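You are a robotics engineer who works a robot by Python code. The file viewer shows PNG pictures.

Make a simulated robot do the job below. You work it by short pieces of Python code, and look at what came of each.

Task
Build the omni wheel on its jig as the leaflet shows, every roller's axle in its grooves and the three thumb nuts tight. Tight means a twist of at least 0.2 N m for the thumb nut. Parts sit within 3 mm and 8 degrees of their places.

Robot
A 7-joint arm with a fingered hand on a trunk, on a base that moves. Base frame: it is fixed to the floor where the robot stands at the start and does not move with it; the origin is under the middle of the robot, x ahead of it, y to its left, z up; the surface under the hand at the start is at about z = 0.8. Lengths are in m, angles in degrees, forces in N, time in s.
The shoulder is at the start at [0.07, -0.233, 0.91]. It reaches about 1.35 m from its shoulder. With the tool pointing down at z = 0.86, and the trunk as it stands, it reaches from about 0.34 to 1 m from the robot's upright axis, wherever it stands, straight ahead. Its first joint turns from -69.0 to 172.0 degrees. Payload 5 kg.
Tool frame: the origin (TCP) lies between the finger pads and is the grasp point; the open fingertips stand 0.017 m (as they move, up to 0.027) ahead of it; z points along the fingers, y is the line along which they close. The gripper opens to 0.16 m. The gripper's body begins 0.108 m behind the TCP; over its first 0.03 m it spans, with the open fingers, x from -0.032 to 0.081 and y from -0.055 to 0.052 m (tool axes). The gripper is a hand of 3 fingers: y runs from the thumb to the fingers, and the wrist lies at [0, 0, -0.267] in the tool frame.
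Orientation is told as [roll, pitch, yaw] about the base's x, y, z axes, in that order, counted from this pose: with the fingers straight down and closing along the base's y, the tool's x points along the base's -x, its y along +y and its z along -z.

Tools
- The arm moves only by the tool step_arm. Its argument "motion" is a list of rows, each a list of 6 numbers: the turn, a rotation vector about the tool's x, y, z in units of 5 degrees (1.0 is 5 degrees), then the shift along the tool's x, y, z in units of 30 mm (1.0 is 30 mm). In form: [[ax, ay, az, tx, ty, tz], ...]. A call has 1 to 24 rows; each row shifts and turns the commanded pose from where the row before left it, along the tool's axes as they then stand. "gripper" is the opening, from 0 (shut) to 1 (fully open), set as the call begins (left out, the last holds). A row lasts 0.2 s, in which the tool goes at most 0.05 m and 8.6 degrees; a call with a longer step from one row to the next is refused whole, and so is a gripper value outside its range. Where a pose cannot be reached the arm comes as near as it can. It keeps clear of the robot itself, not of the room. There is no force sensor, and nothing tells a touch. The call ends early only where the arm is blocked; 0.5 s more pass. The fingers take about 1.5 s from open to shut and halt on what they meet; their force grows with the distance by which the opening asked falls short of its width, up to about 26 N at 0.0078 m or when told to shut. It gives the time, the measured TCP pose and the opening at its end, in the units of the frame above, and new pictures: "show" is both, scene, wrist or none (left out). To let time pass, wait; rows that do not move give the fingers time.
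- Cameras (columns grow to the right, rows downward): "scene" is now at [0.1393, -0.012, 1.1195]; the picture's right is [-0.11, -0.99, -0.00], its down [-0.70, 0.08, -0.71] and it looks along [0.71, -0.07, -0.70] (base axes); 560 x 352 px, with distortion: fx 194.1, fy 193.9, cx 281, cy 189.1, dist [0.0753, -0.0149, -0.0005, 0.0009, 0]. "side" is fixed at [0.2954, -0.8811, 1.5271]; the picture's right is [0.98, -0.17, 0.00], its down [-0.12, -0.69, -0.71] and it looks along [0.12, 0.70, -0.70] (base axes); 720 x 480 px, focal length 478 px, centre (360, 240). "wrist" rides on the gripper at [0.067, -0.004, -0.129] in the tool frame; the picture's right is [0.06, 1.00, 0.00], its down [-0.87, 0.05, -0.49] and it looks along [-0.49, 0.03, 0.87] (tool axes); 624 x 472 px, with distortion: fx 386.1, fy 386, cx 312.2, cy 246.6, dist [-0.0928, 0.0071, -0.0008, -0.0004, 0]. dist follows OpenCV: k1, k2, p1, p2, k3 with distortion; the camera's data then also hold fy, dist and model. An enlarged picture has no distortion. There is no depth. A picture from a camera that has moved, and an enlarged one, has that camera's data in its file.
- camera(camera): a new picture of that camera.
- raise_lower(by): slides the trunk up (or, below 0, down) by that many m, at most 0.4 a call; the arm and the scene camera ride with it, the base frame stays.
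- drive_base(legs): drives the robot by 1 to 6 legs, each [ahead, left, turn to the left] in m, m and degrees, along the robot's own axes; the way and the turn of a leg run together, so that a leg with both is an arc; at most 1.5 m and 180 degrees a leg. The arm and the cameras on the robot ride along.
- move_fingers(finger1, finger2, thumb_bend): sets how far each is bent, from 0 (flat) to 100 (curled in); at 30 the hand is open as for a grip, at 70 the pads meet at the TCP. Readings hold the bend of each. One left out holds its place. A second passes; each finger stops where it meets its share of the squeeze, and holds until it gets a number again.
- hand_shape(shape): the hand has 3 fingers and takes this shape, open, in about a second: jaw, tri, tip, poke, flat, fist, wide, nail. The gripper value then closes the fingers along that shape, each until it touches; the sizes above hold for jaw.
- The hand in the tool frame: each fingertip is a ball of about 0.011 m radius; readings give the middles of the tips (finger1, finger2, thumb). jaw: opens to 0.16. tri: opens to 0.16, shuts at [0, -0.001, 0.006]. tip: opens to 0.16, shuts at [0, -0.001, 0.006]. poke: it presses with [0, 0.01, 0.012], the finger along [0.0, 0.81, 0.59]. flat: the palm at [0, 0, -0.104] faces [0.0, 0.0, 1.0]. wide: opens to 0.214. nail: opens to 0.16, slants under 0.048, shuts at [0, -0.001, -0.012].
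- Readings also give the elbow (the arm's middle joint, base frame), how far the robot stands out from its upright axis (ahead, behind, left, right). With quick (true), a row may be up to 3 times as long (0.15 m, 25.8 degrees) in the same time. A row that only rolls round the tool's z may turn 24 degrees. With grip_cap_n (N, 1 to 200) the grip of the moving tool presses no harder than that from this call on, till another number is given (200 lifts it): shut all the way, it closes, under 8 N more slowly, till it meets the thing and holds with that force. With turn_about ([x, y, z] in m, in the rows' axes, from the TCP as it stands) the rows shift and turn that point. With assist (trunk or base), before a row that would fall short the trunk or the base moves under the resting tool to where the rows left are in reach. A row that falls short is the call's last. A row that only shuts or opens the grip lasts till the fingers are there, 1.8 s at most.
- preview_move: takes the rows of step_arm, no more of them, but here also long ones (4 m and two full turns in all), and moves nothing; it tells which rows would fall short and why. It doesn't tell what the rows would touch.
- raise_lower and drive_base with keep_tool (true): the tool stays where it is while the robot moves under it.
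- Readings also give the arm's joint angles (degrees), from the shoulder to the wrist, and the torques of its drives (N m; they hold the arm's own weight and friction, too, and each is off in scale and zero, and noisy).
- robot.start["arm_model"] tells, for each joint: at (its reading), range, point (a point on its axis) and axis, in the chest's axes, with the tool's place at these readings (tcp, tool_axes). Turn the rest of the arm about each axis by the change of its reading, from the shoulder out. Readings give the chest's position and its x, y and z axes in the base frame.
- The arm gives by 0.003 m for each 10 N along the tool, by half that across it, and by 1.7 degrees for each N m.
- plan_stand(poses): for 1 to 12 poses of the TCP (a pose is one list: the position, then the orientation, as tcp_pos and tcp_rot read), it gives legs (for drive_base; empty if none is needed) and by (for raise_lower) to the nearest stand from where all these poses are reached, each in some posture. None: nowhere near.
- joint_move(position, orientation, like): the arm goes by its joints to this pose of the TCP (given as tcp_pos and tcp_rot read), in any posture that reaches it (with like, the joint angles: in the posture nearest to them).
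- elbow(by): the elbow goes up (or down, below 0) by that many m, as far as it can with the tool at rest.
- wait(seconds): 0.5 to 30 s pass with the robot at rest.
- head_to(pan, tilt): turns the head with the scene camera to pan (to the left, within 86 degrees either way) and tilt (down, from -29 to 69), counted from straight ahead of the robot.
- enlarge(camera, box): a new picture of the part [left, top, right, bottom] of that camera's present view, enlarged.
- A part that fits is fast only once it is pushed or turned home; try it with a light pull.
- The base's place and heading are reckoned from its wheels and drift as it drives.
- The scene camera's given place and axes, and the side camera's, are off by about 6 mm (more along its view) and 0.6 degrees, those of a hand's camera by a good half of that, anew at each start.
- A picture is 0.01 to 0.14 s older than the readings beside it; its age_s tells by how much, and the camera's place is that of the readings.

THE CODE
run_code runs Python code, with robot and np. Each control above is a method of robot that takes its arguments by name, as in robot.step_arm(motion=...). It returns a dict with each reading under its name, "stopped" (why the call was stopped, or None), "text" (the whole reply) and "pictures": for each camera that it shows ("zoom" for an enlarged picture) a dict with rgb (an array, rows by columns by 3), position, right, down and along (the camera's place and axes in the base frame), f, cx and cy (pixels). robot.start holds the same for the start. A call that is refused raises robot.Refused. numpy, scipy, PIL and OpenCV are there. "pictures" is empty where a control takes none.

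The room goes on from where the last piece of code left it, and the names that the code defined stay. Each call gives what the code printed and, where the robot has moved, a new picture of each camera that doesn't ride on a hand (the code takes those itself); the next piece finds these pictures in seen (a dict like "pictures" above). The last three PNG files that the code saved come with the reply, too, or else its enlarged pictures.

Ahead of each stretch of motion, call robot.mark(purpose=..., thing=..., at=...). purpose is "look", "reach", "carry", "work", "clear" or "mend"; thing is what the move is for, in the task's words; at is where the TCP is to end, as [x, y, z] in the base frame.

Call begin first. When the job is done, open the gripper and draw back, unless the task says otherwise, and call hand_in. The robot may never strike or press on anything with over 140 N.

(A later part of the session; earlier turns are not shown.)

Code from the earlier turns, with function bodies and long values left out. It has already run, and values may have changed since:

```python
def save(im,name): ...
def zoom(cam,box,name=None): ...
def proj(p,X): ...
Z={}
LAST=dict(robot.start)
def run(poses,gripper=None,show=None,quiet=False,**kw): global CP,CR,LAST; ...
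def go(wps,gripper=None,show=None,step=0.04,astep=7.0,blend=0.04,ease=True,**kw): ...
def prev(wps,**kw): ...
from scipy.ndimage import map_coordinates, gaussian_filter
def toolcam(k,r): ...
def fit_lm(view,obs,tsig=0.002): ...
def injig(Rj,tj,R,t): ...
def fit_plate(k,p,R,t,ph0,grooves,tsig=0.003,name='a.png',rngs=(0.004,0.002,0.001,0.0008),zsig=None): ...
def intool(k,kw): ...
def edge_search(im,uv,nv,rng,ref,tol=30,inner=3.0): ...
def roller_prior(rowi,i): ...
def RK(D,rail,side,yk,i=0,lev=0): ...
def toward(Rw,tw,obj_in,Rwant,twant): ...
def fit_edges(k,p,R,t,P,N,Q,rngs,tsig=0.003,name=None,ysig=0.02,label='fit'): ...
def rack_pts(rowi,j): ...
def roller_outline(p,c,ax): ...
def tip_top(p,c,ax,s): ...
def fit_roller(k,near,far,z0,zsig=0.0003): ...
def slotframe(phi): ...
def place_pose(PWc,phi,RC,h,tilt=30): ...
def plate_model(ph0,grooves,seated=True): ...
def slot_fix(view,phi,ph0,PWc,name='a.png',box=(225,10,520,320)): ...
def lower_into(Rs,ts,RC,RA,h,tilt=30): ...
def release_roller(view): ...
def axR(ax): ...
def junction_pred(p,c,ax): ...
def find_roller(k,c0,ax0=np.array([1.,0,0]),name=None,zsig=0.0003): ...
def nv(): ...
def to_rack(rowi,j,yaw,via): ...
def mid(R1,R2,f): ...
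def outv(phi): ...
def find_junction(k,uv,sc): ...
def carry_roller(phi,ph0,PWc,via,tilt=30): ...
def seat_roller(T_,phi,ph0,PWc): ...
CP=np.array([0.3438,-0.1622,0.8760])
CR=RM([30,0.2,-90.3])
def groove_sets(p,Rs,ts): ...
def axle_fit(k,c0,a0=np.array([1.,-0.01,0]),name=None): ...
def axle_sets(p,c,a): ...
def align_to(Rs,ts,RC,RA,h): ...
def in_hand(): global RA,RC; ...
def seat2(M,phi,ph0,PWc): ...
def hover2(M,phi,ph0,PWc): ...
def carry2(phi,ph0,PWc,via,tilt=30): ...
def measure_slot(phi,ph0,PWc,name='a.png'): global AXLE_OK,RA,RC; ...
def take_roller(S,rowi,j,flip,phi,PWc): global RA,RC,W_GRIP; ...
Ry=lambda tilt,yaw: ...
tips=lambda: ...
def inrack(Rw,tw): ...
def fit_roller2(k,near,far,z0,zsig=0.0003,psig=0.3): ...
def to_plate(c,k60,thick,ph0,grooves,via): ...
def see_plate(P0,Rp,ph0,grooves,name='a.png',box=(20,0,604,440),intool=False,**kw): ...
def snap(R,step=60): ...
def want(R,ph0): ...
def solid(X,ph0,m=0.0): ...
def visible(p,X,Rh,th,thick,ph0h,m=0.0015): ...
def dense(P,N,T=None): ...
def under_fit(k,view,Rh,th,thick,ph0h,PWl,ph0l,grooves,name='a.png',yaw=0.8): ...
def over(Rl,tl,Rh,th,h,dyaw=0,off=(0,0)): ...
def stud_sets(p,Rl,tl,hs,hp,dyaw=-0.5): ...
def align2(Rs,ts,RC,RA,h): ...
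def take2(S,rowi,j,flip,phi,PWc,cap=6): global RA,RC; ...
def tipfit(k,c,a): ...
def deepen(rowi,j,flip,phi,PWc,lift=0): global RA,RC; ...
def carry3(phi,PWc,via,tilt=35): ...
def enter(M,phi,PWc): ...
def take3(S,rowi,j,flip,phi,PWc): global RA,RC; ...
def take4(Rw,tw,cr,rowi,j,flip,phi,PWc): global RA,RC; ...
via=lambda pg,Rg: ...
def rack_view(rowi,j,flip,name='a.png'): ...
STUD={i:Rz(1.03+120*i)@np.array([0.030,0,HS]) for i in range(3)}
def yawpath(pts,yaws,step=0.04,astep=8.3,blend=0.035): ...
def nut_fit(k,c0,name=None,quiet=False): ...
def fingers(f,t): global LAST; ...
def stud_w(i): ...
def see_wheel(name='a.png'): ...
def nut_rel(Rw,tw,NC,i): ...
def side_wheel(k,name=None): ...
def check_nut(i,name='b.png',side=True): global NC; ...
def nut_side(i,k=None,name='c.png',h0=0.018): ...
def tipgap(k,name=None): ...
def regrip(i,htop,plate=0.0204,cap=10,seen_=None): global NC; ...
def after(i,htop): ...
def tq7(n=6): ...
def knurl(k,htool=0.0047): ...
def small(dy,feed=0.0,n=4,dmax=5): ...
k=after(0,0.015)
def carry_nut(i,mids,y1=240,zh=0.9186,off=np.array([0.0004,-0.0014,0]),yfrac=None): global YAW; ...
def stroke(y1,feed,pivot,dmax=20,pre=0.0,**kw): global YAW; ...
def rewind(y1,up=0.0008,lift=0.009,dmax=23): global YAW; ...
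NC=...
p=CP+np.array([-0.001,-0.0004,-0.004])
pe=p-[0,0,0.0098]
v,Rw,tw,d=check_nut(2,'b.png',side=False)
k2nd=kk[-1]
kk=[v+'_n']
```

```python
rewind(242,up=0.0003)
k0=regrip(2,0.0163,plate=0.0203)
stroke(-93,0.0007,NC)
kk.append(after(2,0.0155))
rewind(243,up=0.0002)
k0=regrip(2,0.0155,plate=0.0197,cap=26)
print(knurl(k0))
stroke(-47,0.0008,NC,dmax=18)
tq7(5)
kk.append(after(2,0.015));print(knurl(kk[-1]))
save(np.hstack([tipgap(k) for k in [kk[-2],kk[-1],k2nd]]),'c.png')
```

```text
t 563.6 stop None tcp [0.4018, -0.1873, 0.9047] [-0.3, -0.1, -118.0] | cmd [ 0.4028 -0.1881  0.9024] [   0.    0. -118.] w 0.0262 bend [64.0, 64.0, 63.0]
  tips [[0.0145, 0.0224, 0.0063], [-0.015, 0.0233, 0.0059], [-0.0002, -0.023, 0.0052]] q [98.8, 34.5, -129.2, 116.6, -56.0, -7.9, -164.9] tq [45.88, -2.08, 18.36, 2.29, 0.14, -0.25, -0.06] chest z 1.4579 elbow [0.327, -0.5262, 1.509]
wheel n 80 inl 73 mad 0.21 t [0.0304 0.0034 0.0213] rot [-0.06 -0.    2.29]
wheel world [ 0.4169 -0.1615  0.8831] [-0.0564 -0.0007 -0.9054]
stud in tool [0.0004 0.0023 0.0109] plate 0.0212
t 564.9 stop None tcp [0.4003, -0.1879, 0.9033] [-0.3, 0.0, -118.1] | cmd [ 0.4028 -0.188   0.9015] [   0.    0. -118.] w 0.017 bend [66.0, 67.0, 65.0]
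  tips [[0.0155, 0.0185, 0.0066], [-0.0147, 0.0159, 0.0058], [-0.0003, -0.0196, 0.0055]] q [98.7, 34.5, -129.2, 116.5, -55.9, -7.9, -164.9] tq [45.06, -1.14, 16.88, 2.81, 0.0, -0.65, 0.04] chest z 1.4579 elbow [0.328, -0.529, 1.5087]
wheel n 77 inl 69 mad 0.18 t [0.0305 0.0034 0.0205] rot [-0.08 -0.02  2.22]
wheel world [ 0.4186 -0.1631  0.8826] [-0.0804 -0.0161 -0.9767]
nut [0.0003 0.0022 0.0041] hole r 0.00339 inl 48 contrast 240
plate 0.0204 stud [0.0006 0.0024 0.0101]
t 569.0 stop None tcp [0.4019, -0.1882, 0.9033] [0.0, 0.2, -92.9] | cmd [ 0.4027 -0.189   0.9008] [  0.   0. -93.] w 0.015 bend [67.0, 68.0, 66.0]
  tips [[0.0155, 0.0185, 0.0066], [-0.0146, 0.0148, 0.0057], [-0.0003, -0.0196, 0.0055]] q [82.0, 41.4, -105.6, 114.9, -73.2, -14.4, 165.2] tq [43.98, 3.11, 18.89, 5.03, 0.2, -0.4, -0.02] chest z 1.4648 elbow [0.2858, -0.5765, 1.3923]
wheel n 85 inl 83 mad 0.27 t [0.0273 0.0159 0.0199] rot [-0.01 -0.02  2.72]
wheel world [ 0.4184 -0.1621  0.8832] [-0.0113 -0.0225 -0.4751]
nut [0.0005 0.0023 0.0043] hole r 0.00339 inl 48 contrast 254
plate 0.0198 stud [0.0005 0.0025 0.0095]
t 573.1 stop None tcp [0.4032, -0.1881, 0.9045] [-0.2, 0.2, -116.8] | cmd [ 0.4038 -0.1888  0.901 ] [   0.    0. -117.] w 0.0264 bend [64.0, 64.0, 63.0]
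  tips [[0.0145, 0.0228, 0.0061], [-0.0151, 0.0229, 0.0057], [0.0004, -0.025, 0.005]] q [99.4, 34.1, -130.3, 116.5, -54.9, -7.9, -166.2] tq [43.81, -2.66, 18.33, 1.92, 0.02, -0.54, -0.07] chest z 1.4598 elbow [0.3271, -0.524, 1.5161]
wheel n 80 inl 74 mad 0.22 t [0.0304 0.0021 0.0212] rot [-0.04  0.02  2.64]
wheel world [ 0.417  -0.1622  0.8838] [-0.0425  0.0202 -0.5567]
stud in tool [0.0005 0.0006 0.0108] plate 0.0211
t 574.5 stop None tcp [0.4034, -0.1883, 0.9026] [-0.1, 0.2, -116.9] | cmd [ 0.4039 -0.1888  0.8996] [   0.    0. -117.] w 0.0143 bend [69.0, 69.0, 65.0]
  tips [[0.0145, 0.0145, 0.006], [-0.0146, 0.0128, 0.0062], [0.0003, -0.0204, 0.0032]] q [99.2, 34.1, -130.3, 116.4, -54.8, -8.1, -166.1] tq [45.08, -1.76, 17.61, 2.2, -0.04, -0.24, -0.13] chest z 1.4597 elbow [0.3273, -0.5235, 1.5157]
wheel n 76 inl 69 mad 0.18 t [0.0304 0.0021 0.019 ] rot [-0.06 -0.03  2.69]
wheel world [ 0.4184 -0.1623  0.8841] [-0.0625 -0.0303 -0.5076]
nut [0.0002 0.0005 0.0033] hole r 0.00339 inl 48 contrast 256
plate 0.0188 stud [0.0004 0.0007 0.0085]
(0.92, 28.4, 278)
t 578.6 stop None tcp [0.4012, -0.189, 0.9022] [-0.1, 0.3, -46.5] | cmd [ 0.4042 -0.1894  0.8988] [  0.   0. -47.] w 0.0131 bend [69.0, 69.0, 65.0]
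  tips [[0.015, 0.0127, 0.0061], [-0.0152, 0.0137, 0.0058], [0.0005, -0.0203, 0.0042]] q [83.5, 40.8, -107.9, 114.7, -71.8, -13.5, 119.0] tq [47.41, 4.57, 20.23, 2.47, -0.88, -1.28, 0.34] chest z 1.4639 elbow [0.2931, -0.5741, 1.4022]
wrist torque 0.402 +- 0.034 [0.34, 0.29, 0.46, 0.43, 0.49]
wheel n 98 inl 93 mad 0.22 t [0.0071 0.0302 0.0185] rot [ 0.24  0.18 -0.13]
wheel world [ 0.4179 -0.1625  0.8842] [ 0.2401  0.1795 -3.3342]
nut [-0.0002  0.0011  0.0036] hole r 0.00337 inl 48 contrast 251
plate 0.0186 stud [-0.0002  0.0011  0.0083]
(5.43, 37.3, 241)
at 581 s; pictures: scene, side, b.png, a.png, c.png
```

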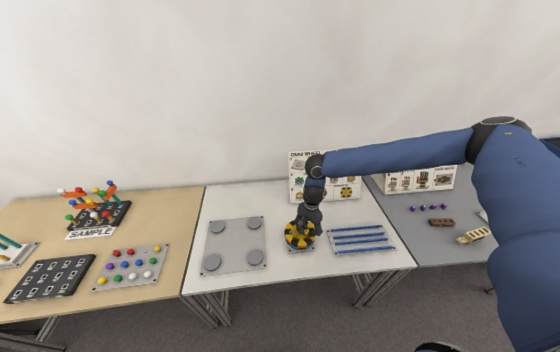

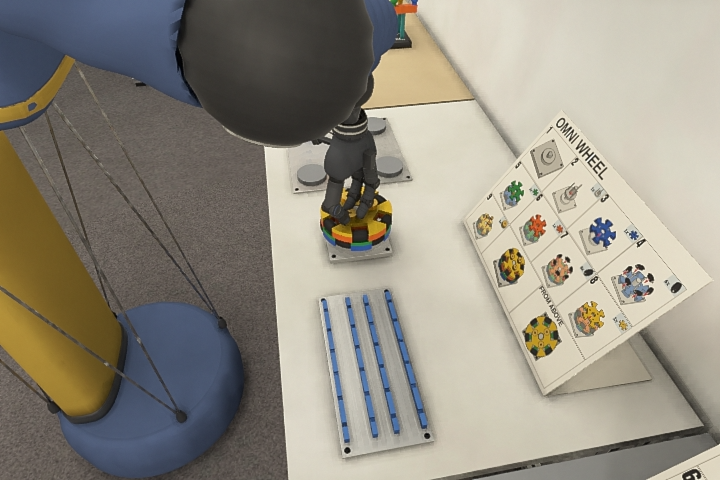

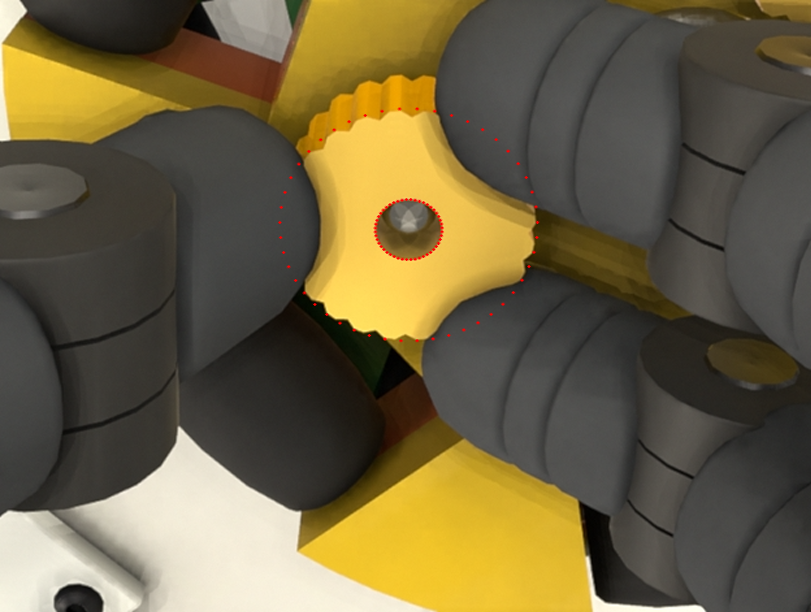

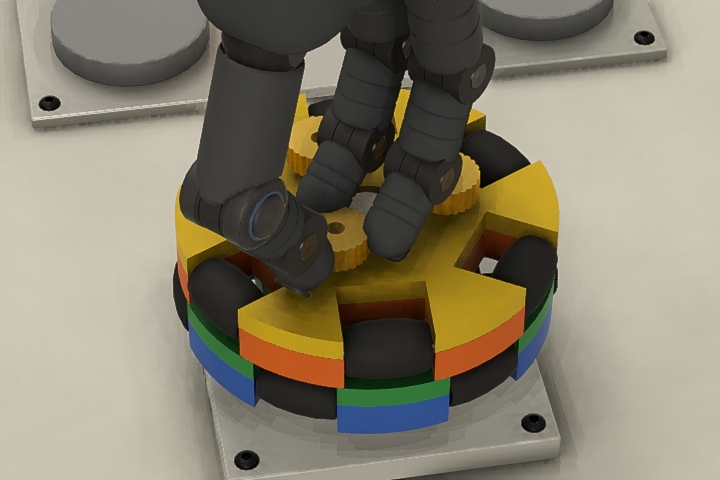

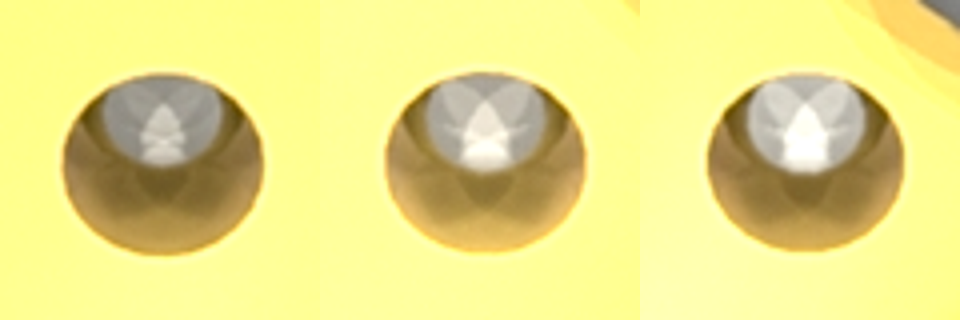

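```python
NC=np.array([-0.0002,0.0011,0.0036])
kk.append(small(18,feed=-0.0012,n=5,dmax=7))
k_=after(2,0.015)
```

```text
t 581.8 stop None tcp [0.4009, -0.189, 0.9026] [0.0, 0.5, -64.0] | cmd [ 0.4041 -0.189   0.9   ] [  0.   0. -65.] w 0.0129 bend [69.0, 68.0, 65.0]
  tips [[0.0146, 0.0114, 0.0062], [-0.0152, 0.0137, 0.0058], [0.0005, -0.0203, 0.0042]] q [83.4, 41.2, -107.0, 115.2, -72.3, -13.4, 136.6] tq [47.36, 5.75, 19.63, 1.62, -1.81, -1.56, 0.26] chest z 1.4585 elbow [0.2909, -0.5787, 1.3956]
wrist torque 0.384 +- 0.05 [0.26, 0.37, 0.59, 0.39, 0.31]
yaw -65 knurl (1.07, 40.0, 246)
wheel n 82 inl 82 mad 0.23 t [0.0154 0.0267 0.0189] rot [ 0.41  0.22 -0.19]
wheel world [ 0.4188 -0.1619  0.8841] [ 0.4109  0.2231 -3.3846]
nut [-0.0003  0.001   0.0039] hole r 0.00338 inl 48 contrast 238
plate 0.0189 stud [-0.0004  0.0011  0.0086]
at 584 s; pictures: scene, side, b.png, a.png
```

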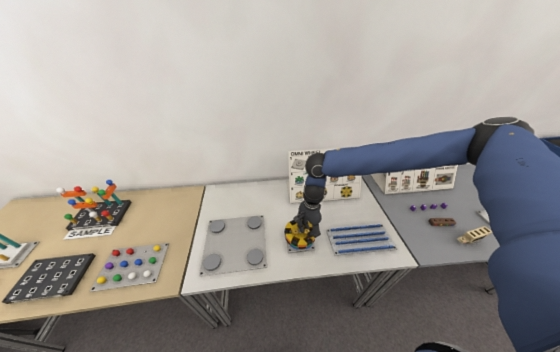

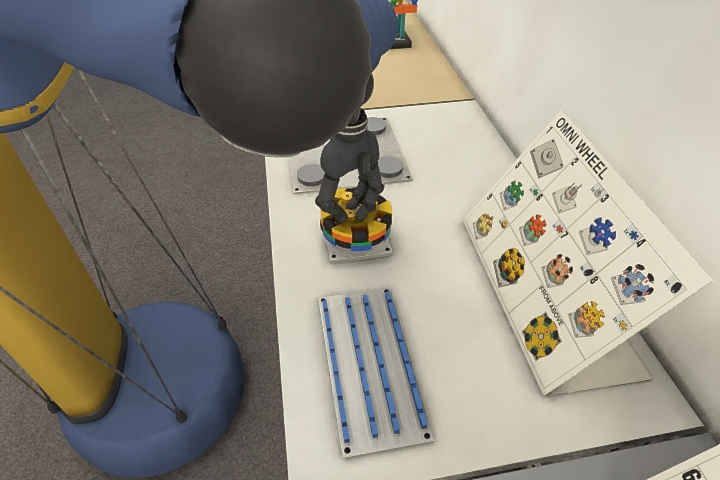

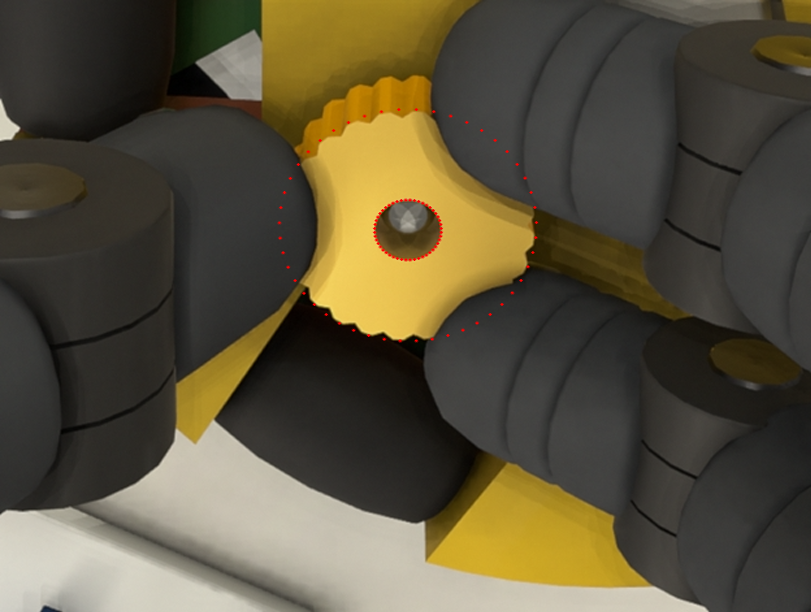

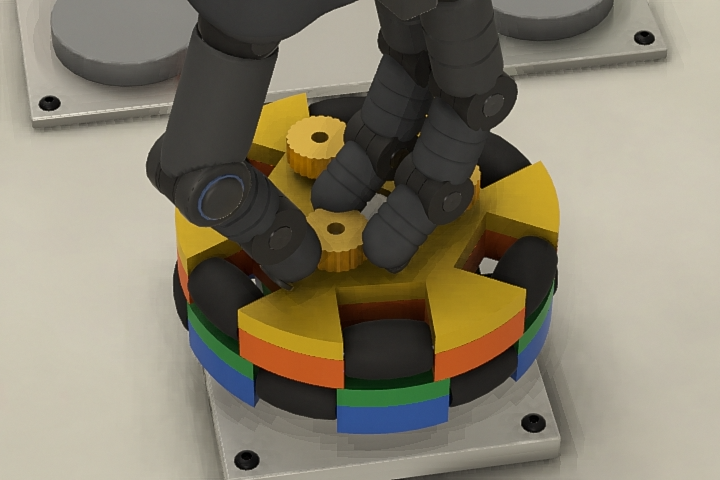

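```python
kfin={0:k,1:k2nd,2:k_}
robot.mark(purpose='clear',thing='third thumb nut',at=[0.405,-0.175,0.97])
run([(CP+[-0.001,0,0.004],CR),(CP+[-0.001,0,0.016],CR)],gripper=0.16,grip_cap_n=26)
go([(CP+[0,0,0.025],CR),(np.array([0.41,-0.17,0.975]),CR)],gripper=0.8,step=0.02,blend=0.02)
v,Rw,tw,n=see_wheel('a.png')
zoom('side',[310,170,400,260],'b.png')
zoom('wrist',[150,150,470,400],'c.png')
```

```text
t 584.8 stop None tcp [0.4012, -0.1907, 0.9197] [0.1, 0.5, -64.6] | cmd [ 0.4031 -0.189   0.916 ] [  0.   0. -65.] w 0.0249 bend [64.0, 64.0, 63.0]
  tips [[0.0146, 0.0223, 0.0055], [-0.0151, 0.0224, 0.0063], [0.0, -0.0257, 0.0048]] q [86.1, 41.3, -108.4, 116.4, -72.1, -11.9, 138.4] tq [44.65, 0.33, 20.11, 4.84, -0.12, -0.3, 0.01] chest z 1.4574 elbow [0.2933, -0.5774, 1.4126]
t 586.2 stop None tcp [0.4079, -0.1699, 0.9787] [0.1, 0.5, -64.6] | cmd [ 0.41  -0.17   0.975] [  0.   0. -65.] w 0.127 bend [38.0, 38.0, 39.0]
  tips [[0.0153, 0.0759, 0.0065], [-0.0143, 0.0741, 0.0065], [0.0, -0.0761, 0.0048]] q [92.3, 39.3, -109.5, 118.4, -73.0, -7.0, 142.3] tq [44.81, -1.25, 19.66, 2.96, -0.12, -0.47, 0.02] chest z 1.4638 elbow [0.3063, -0.5652, 1.4726]
wheel n 142 inl 139 mad 0.22 t [0.0025 0.0128 0.0957] rot [-0.02  0.    0.76]
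wheel world [ 0.4172 -0.1619  0.8827] [-0.0229  0.0045 -2.4361]
at 586 s; pictures: scene, side, a.png, b.png, c.png
```

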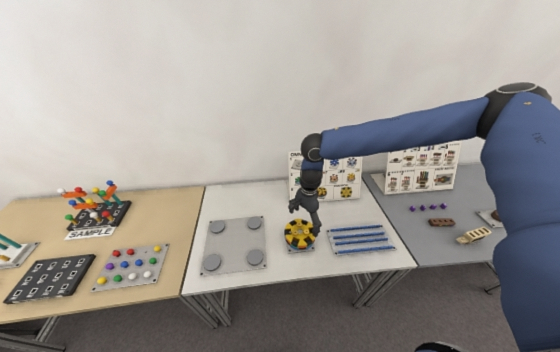

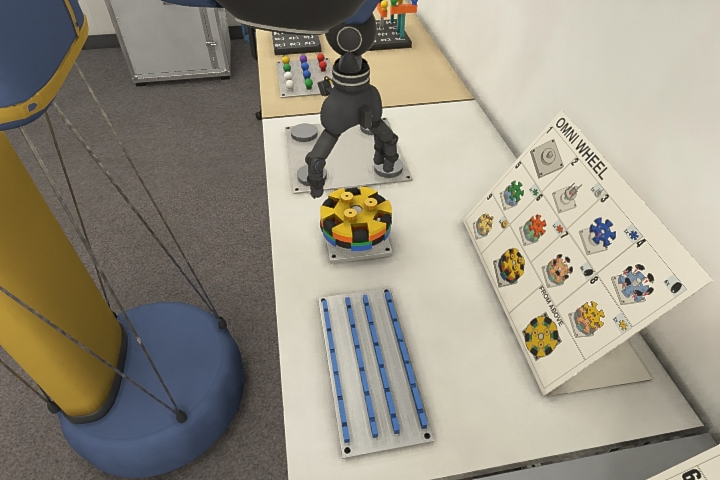

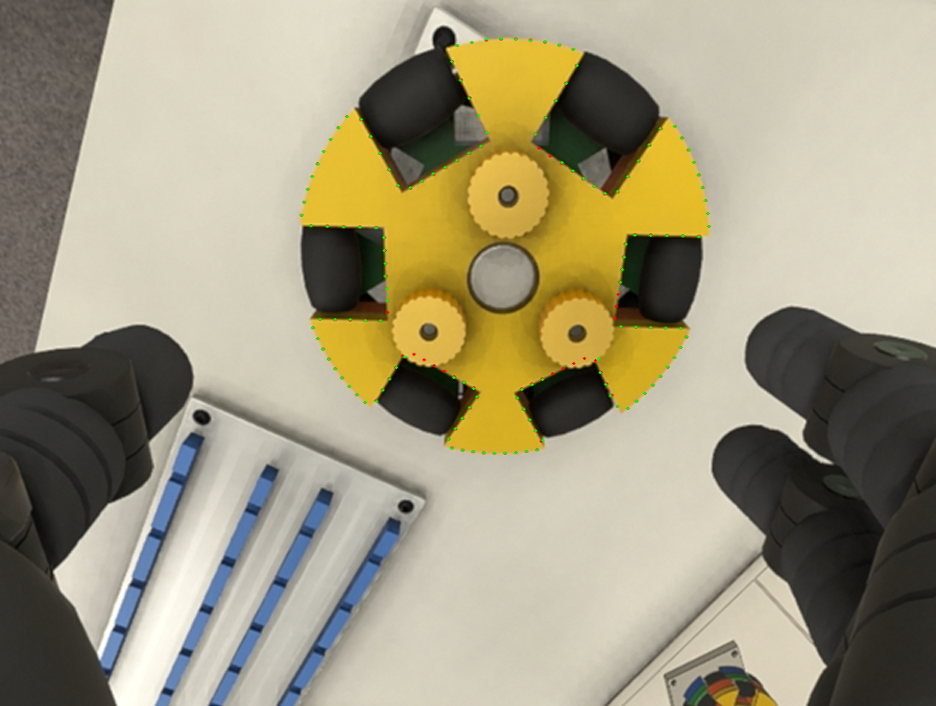

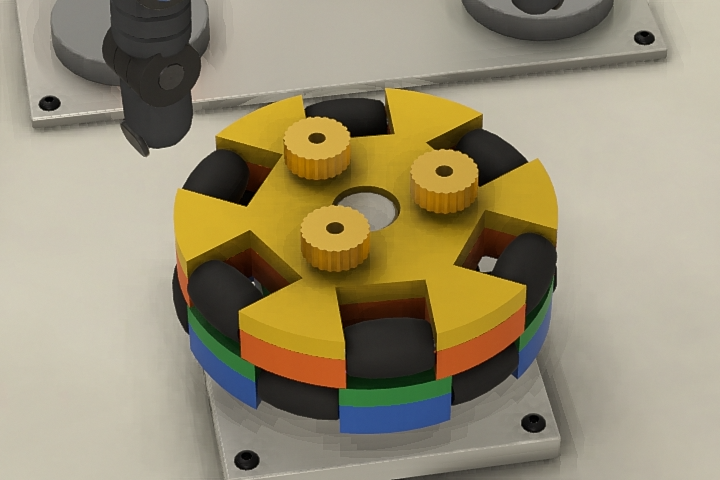

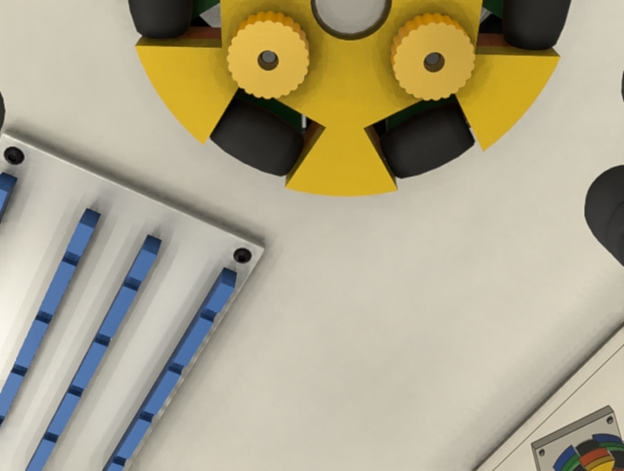

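```python
then={0:8.96,1:6.33,2:13.31};ims=[]
pw=toolcam(v,None)
for i in range(3):
    c=tw+Rw@np.r_[STUD[i][:2],0.015];u=proj(pw,c[None])[0];key=f'fin{i}'
    Z[key]=zoom('wrist',[int(u[0])-52,int(u[1])-39,int(u[0])+52,int(u[1])+39]);p=toolcam(key,None)
    c,rr,m=nut_fit(key,c,quiet=True)
    im=gaussian_filter(Z[key]['rgb'].astype(float),(0.6,0.6,0));g=im[...,1]+im[...,2]
    an=np.radians(np.arange(0,360,0.5));D=np.c_[np.cos(an),np.sin(an),0*an]@Rw.T
    prof=np.mean([map_coordinates(g,proj(p,c+D*r_).T[::-1],order=1) for r_ in np.arange(0.0123,0.0130,0.0001)],0)
    s=prof-gaussian_filter(prof,15,mode='wrap');a=np.sum(s*np.exp(24j*an))
    print(i,'knurl now',round(np.degrees(np.angle(a))/24%15,2),'then',then[i],'amp',round(abs(a)/720,1),'centre in wheel',Rw.T@(c-tw),'hole',round(rr,5))
    ims.append(Z[key]['rgb'][:,100:520])
save(np.hstack(ims),'a.png')
zoom('side',[315,205,400,260],'b.png');zoom('scene',[270,205,330,260],'c.png')
```

```text
0 knurl now 9.8 then 8.96 amp 29.0 centre in wheel [0.03   0.0004 0.015 ] hole 0.00339
1 knurl now 7.26 then 6.33 amp 27.6 centre in wheel [-0.0155  0.0257  0.015 ] hole 0.00339
2 knurl now 13.58 then 13.31 amp 36.2 centre in wheel [-0.0146 -0.0263  0.015 ] hole 0.0034
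at 586 s; pictures: a.png, b.png, c.png
```

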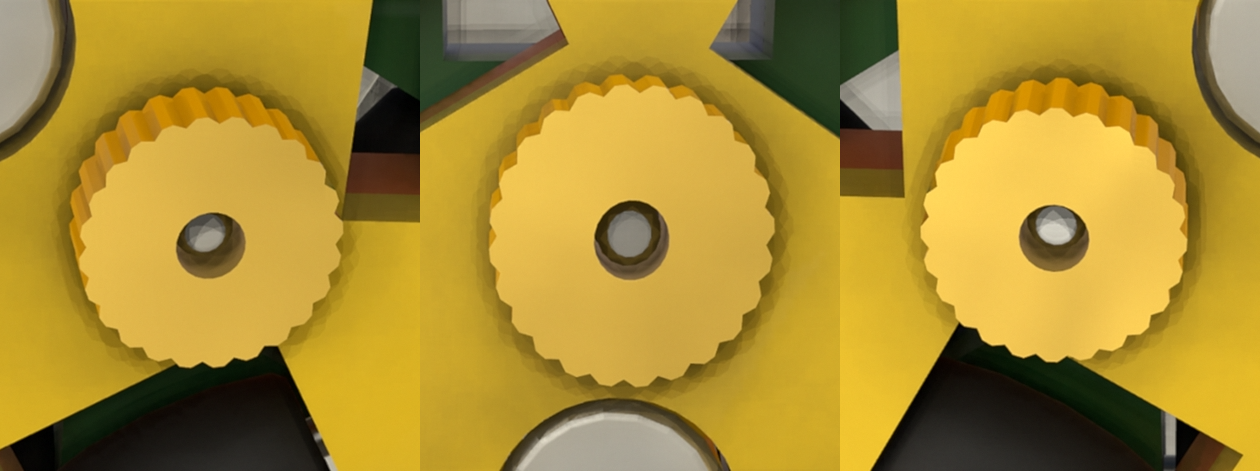

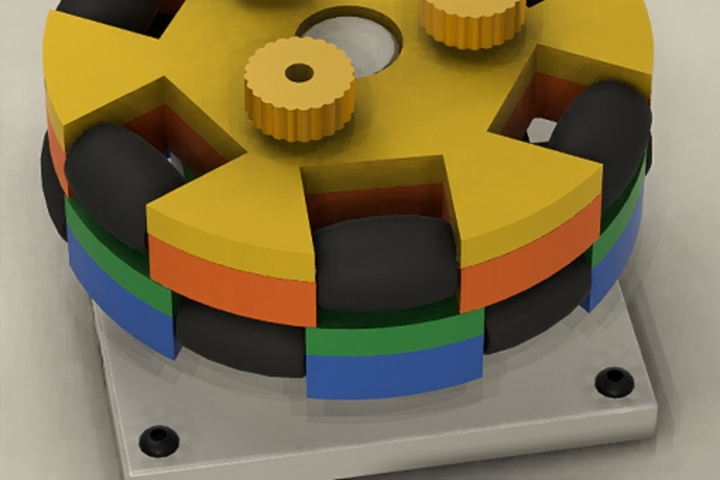

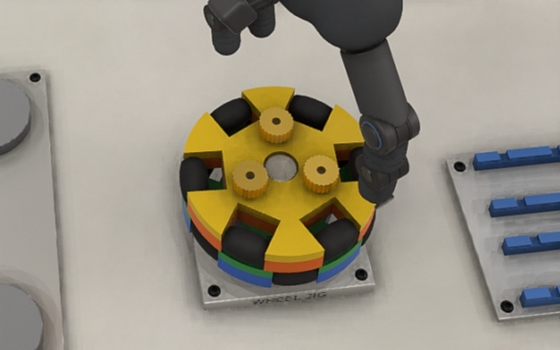

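```python
pe=np.array([0.40,-0.19,1.06])
robot.mark(purpose='clear',thing='omni wheel',at=[float(x) for x in pe])
prev([(pe,CR)])
go([(pe,CR)],gripper=1.0,step=0.03)
zoom('side',[460,190,640,400],'a.png');zoom('side',[300,165,410,270],'b.png')
```

```text
4 every row is in reach
fingertips at the last pose, as now bent (base frame): [[0.46, -0.145, 1.057], [0.472, -0.173, 1.058], [0.33, -0.223, 1.058]]
t 587.5 stop None tcp [0.3983, -0.1904, 1.0643] [0.1, 0.5, -64.6] | cmd [ 0.4  -0.19  1.06] [  0.   0. -65.] w 0.1599 bend [30.0, 30.0, 30.0]
  tips [[0.0141, 0.0909, 0.0071], [-0.0149, 0.0904, 0.0058], [-0.0001, -0.0912, 0.0049]] q [104.9, 40.9, -115.0, 123.6, -71.1, 1.1, 144.9] tq [42.9, -3.9, 20.62, -0.08, -0.07, -0.34, 0.02] chest z 1.4637 elbow [0.2839, -0.5763, 1.5624]
at 587 s; pictures: scene, side, a.png, b.png
```

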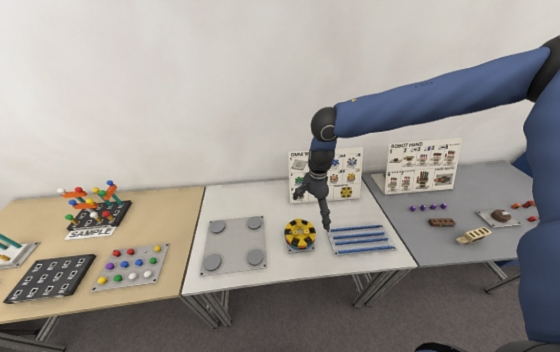

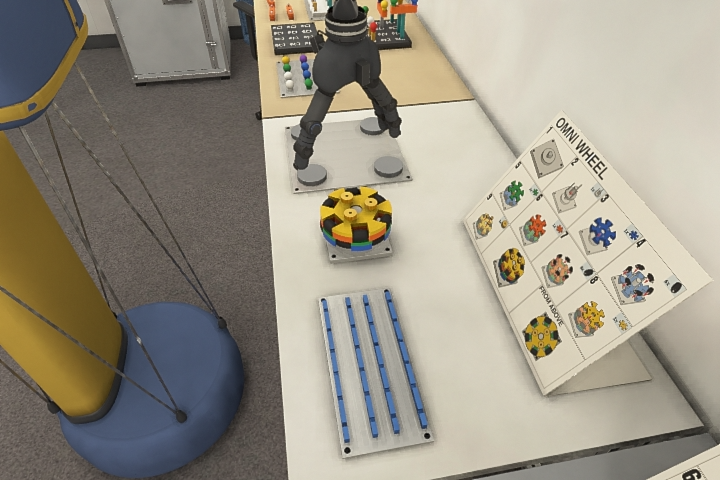

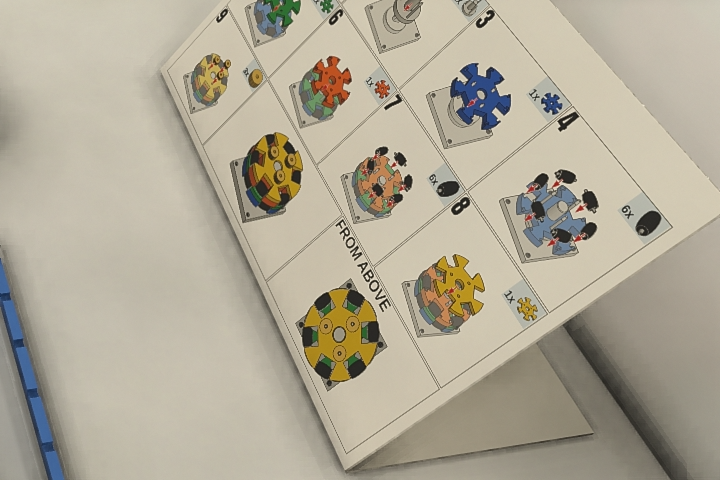

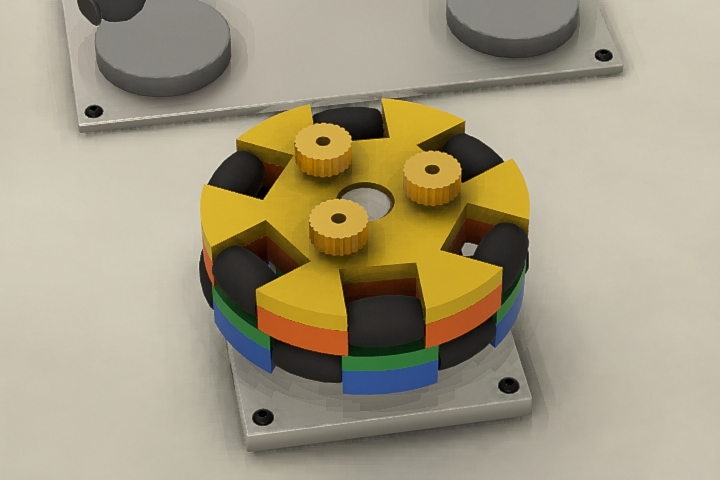

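Request:
hand_in()

```text
Handed in.
```

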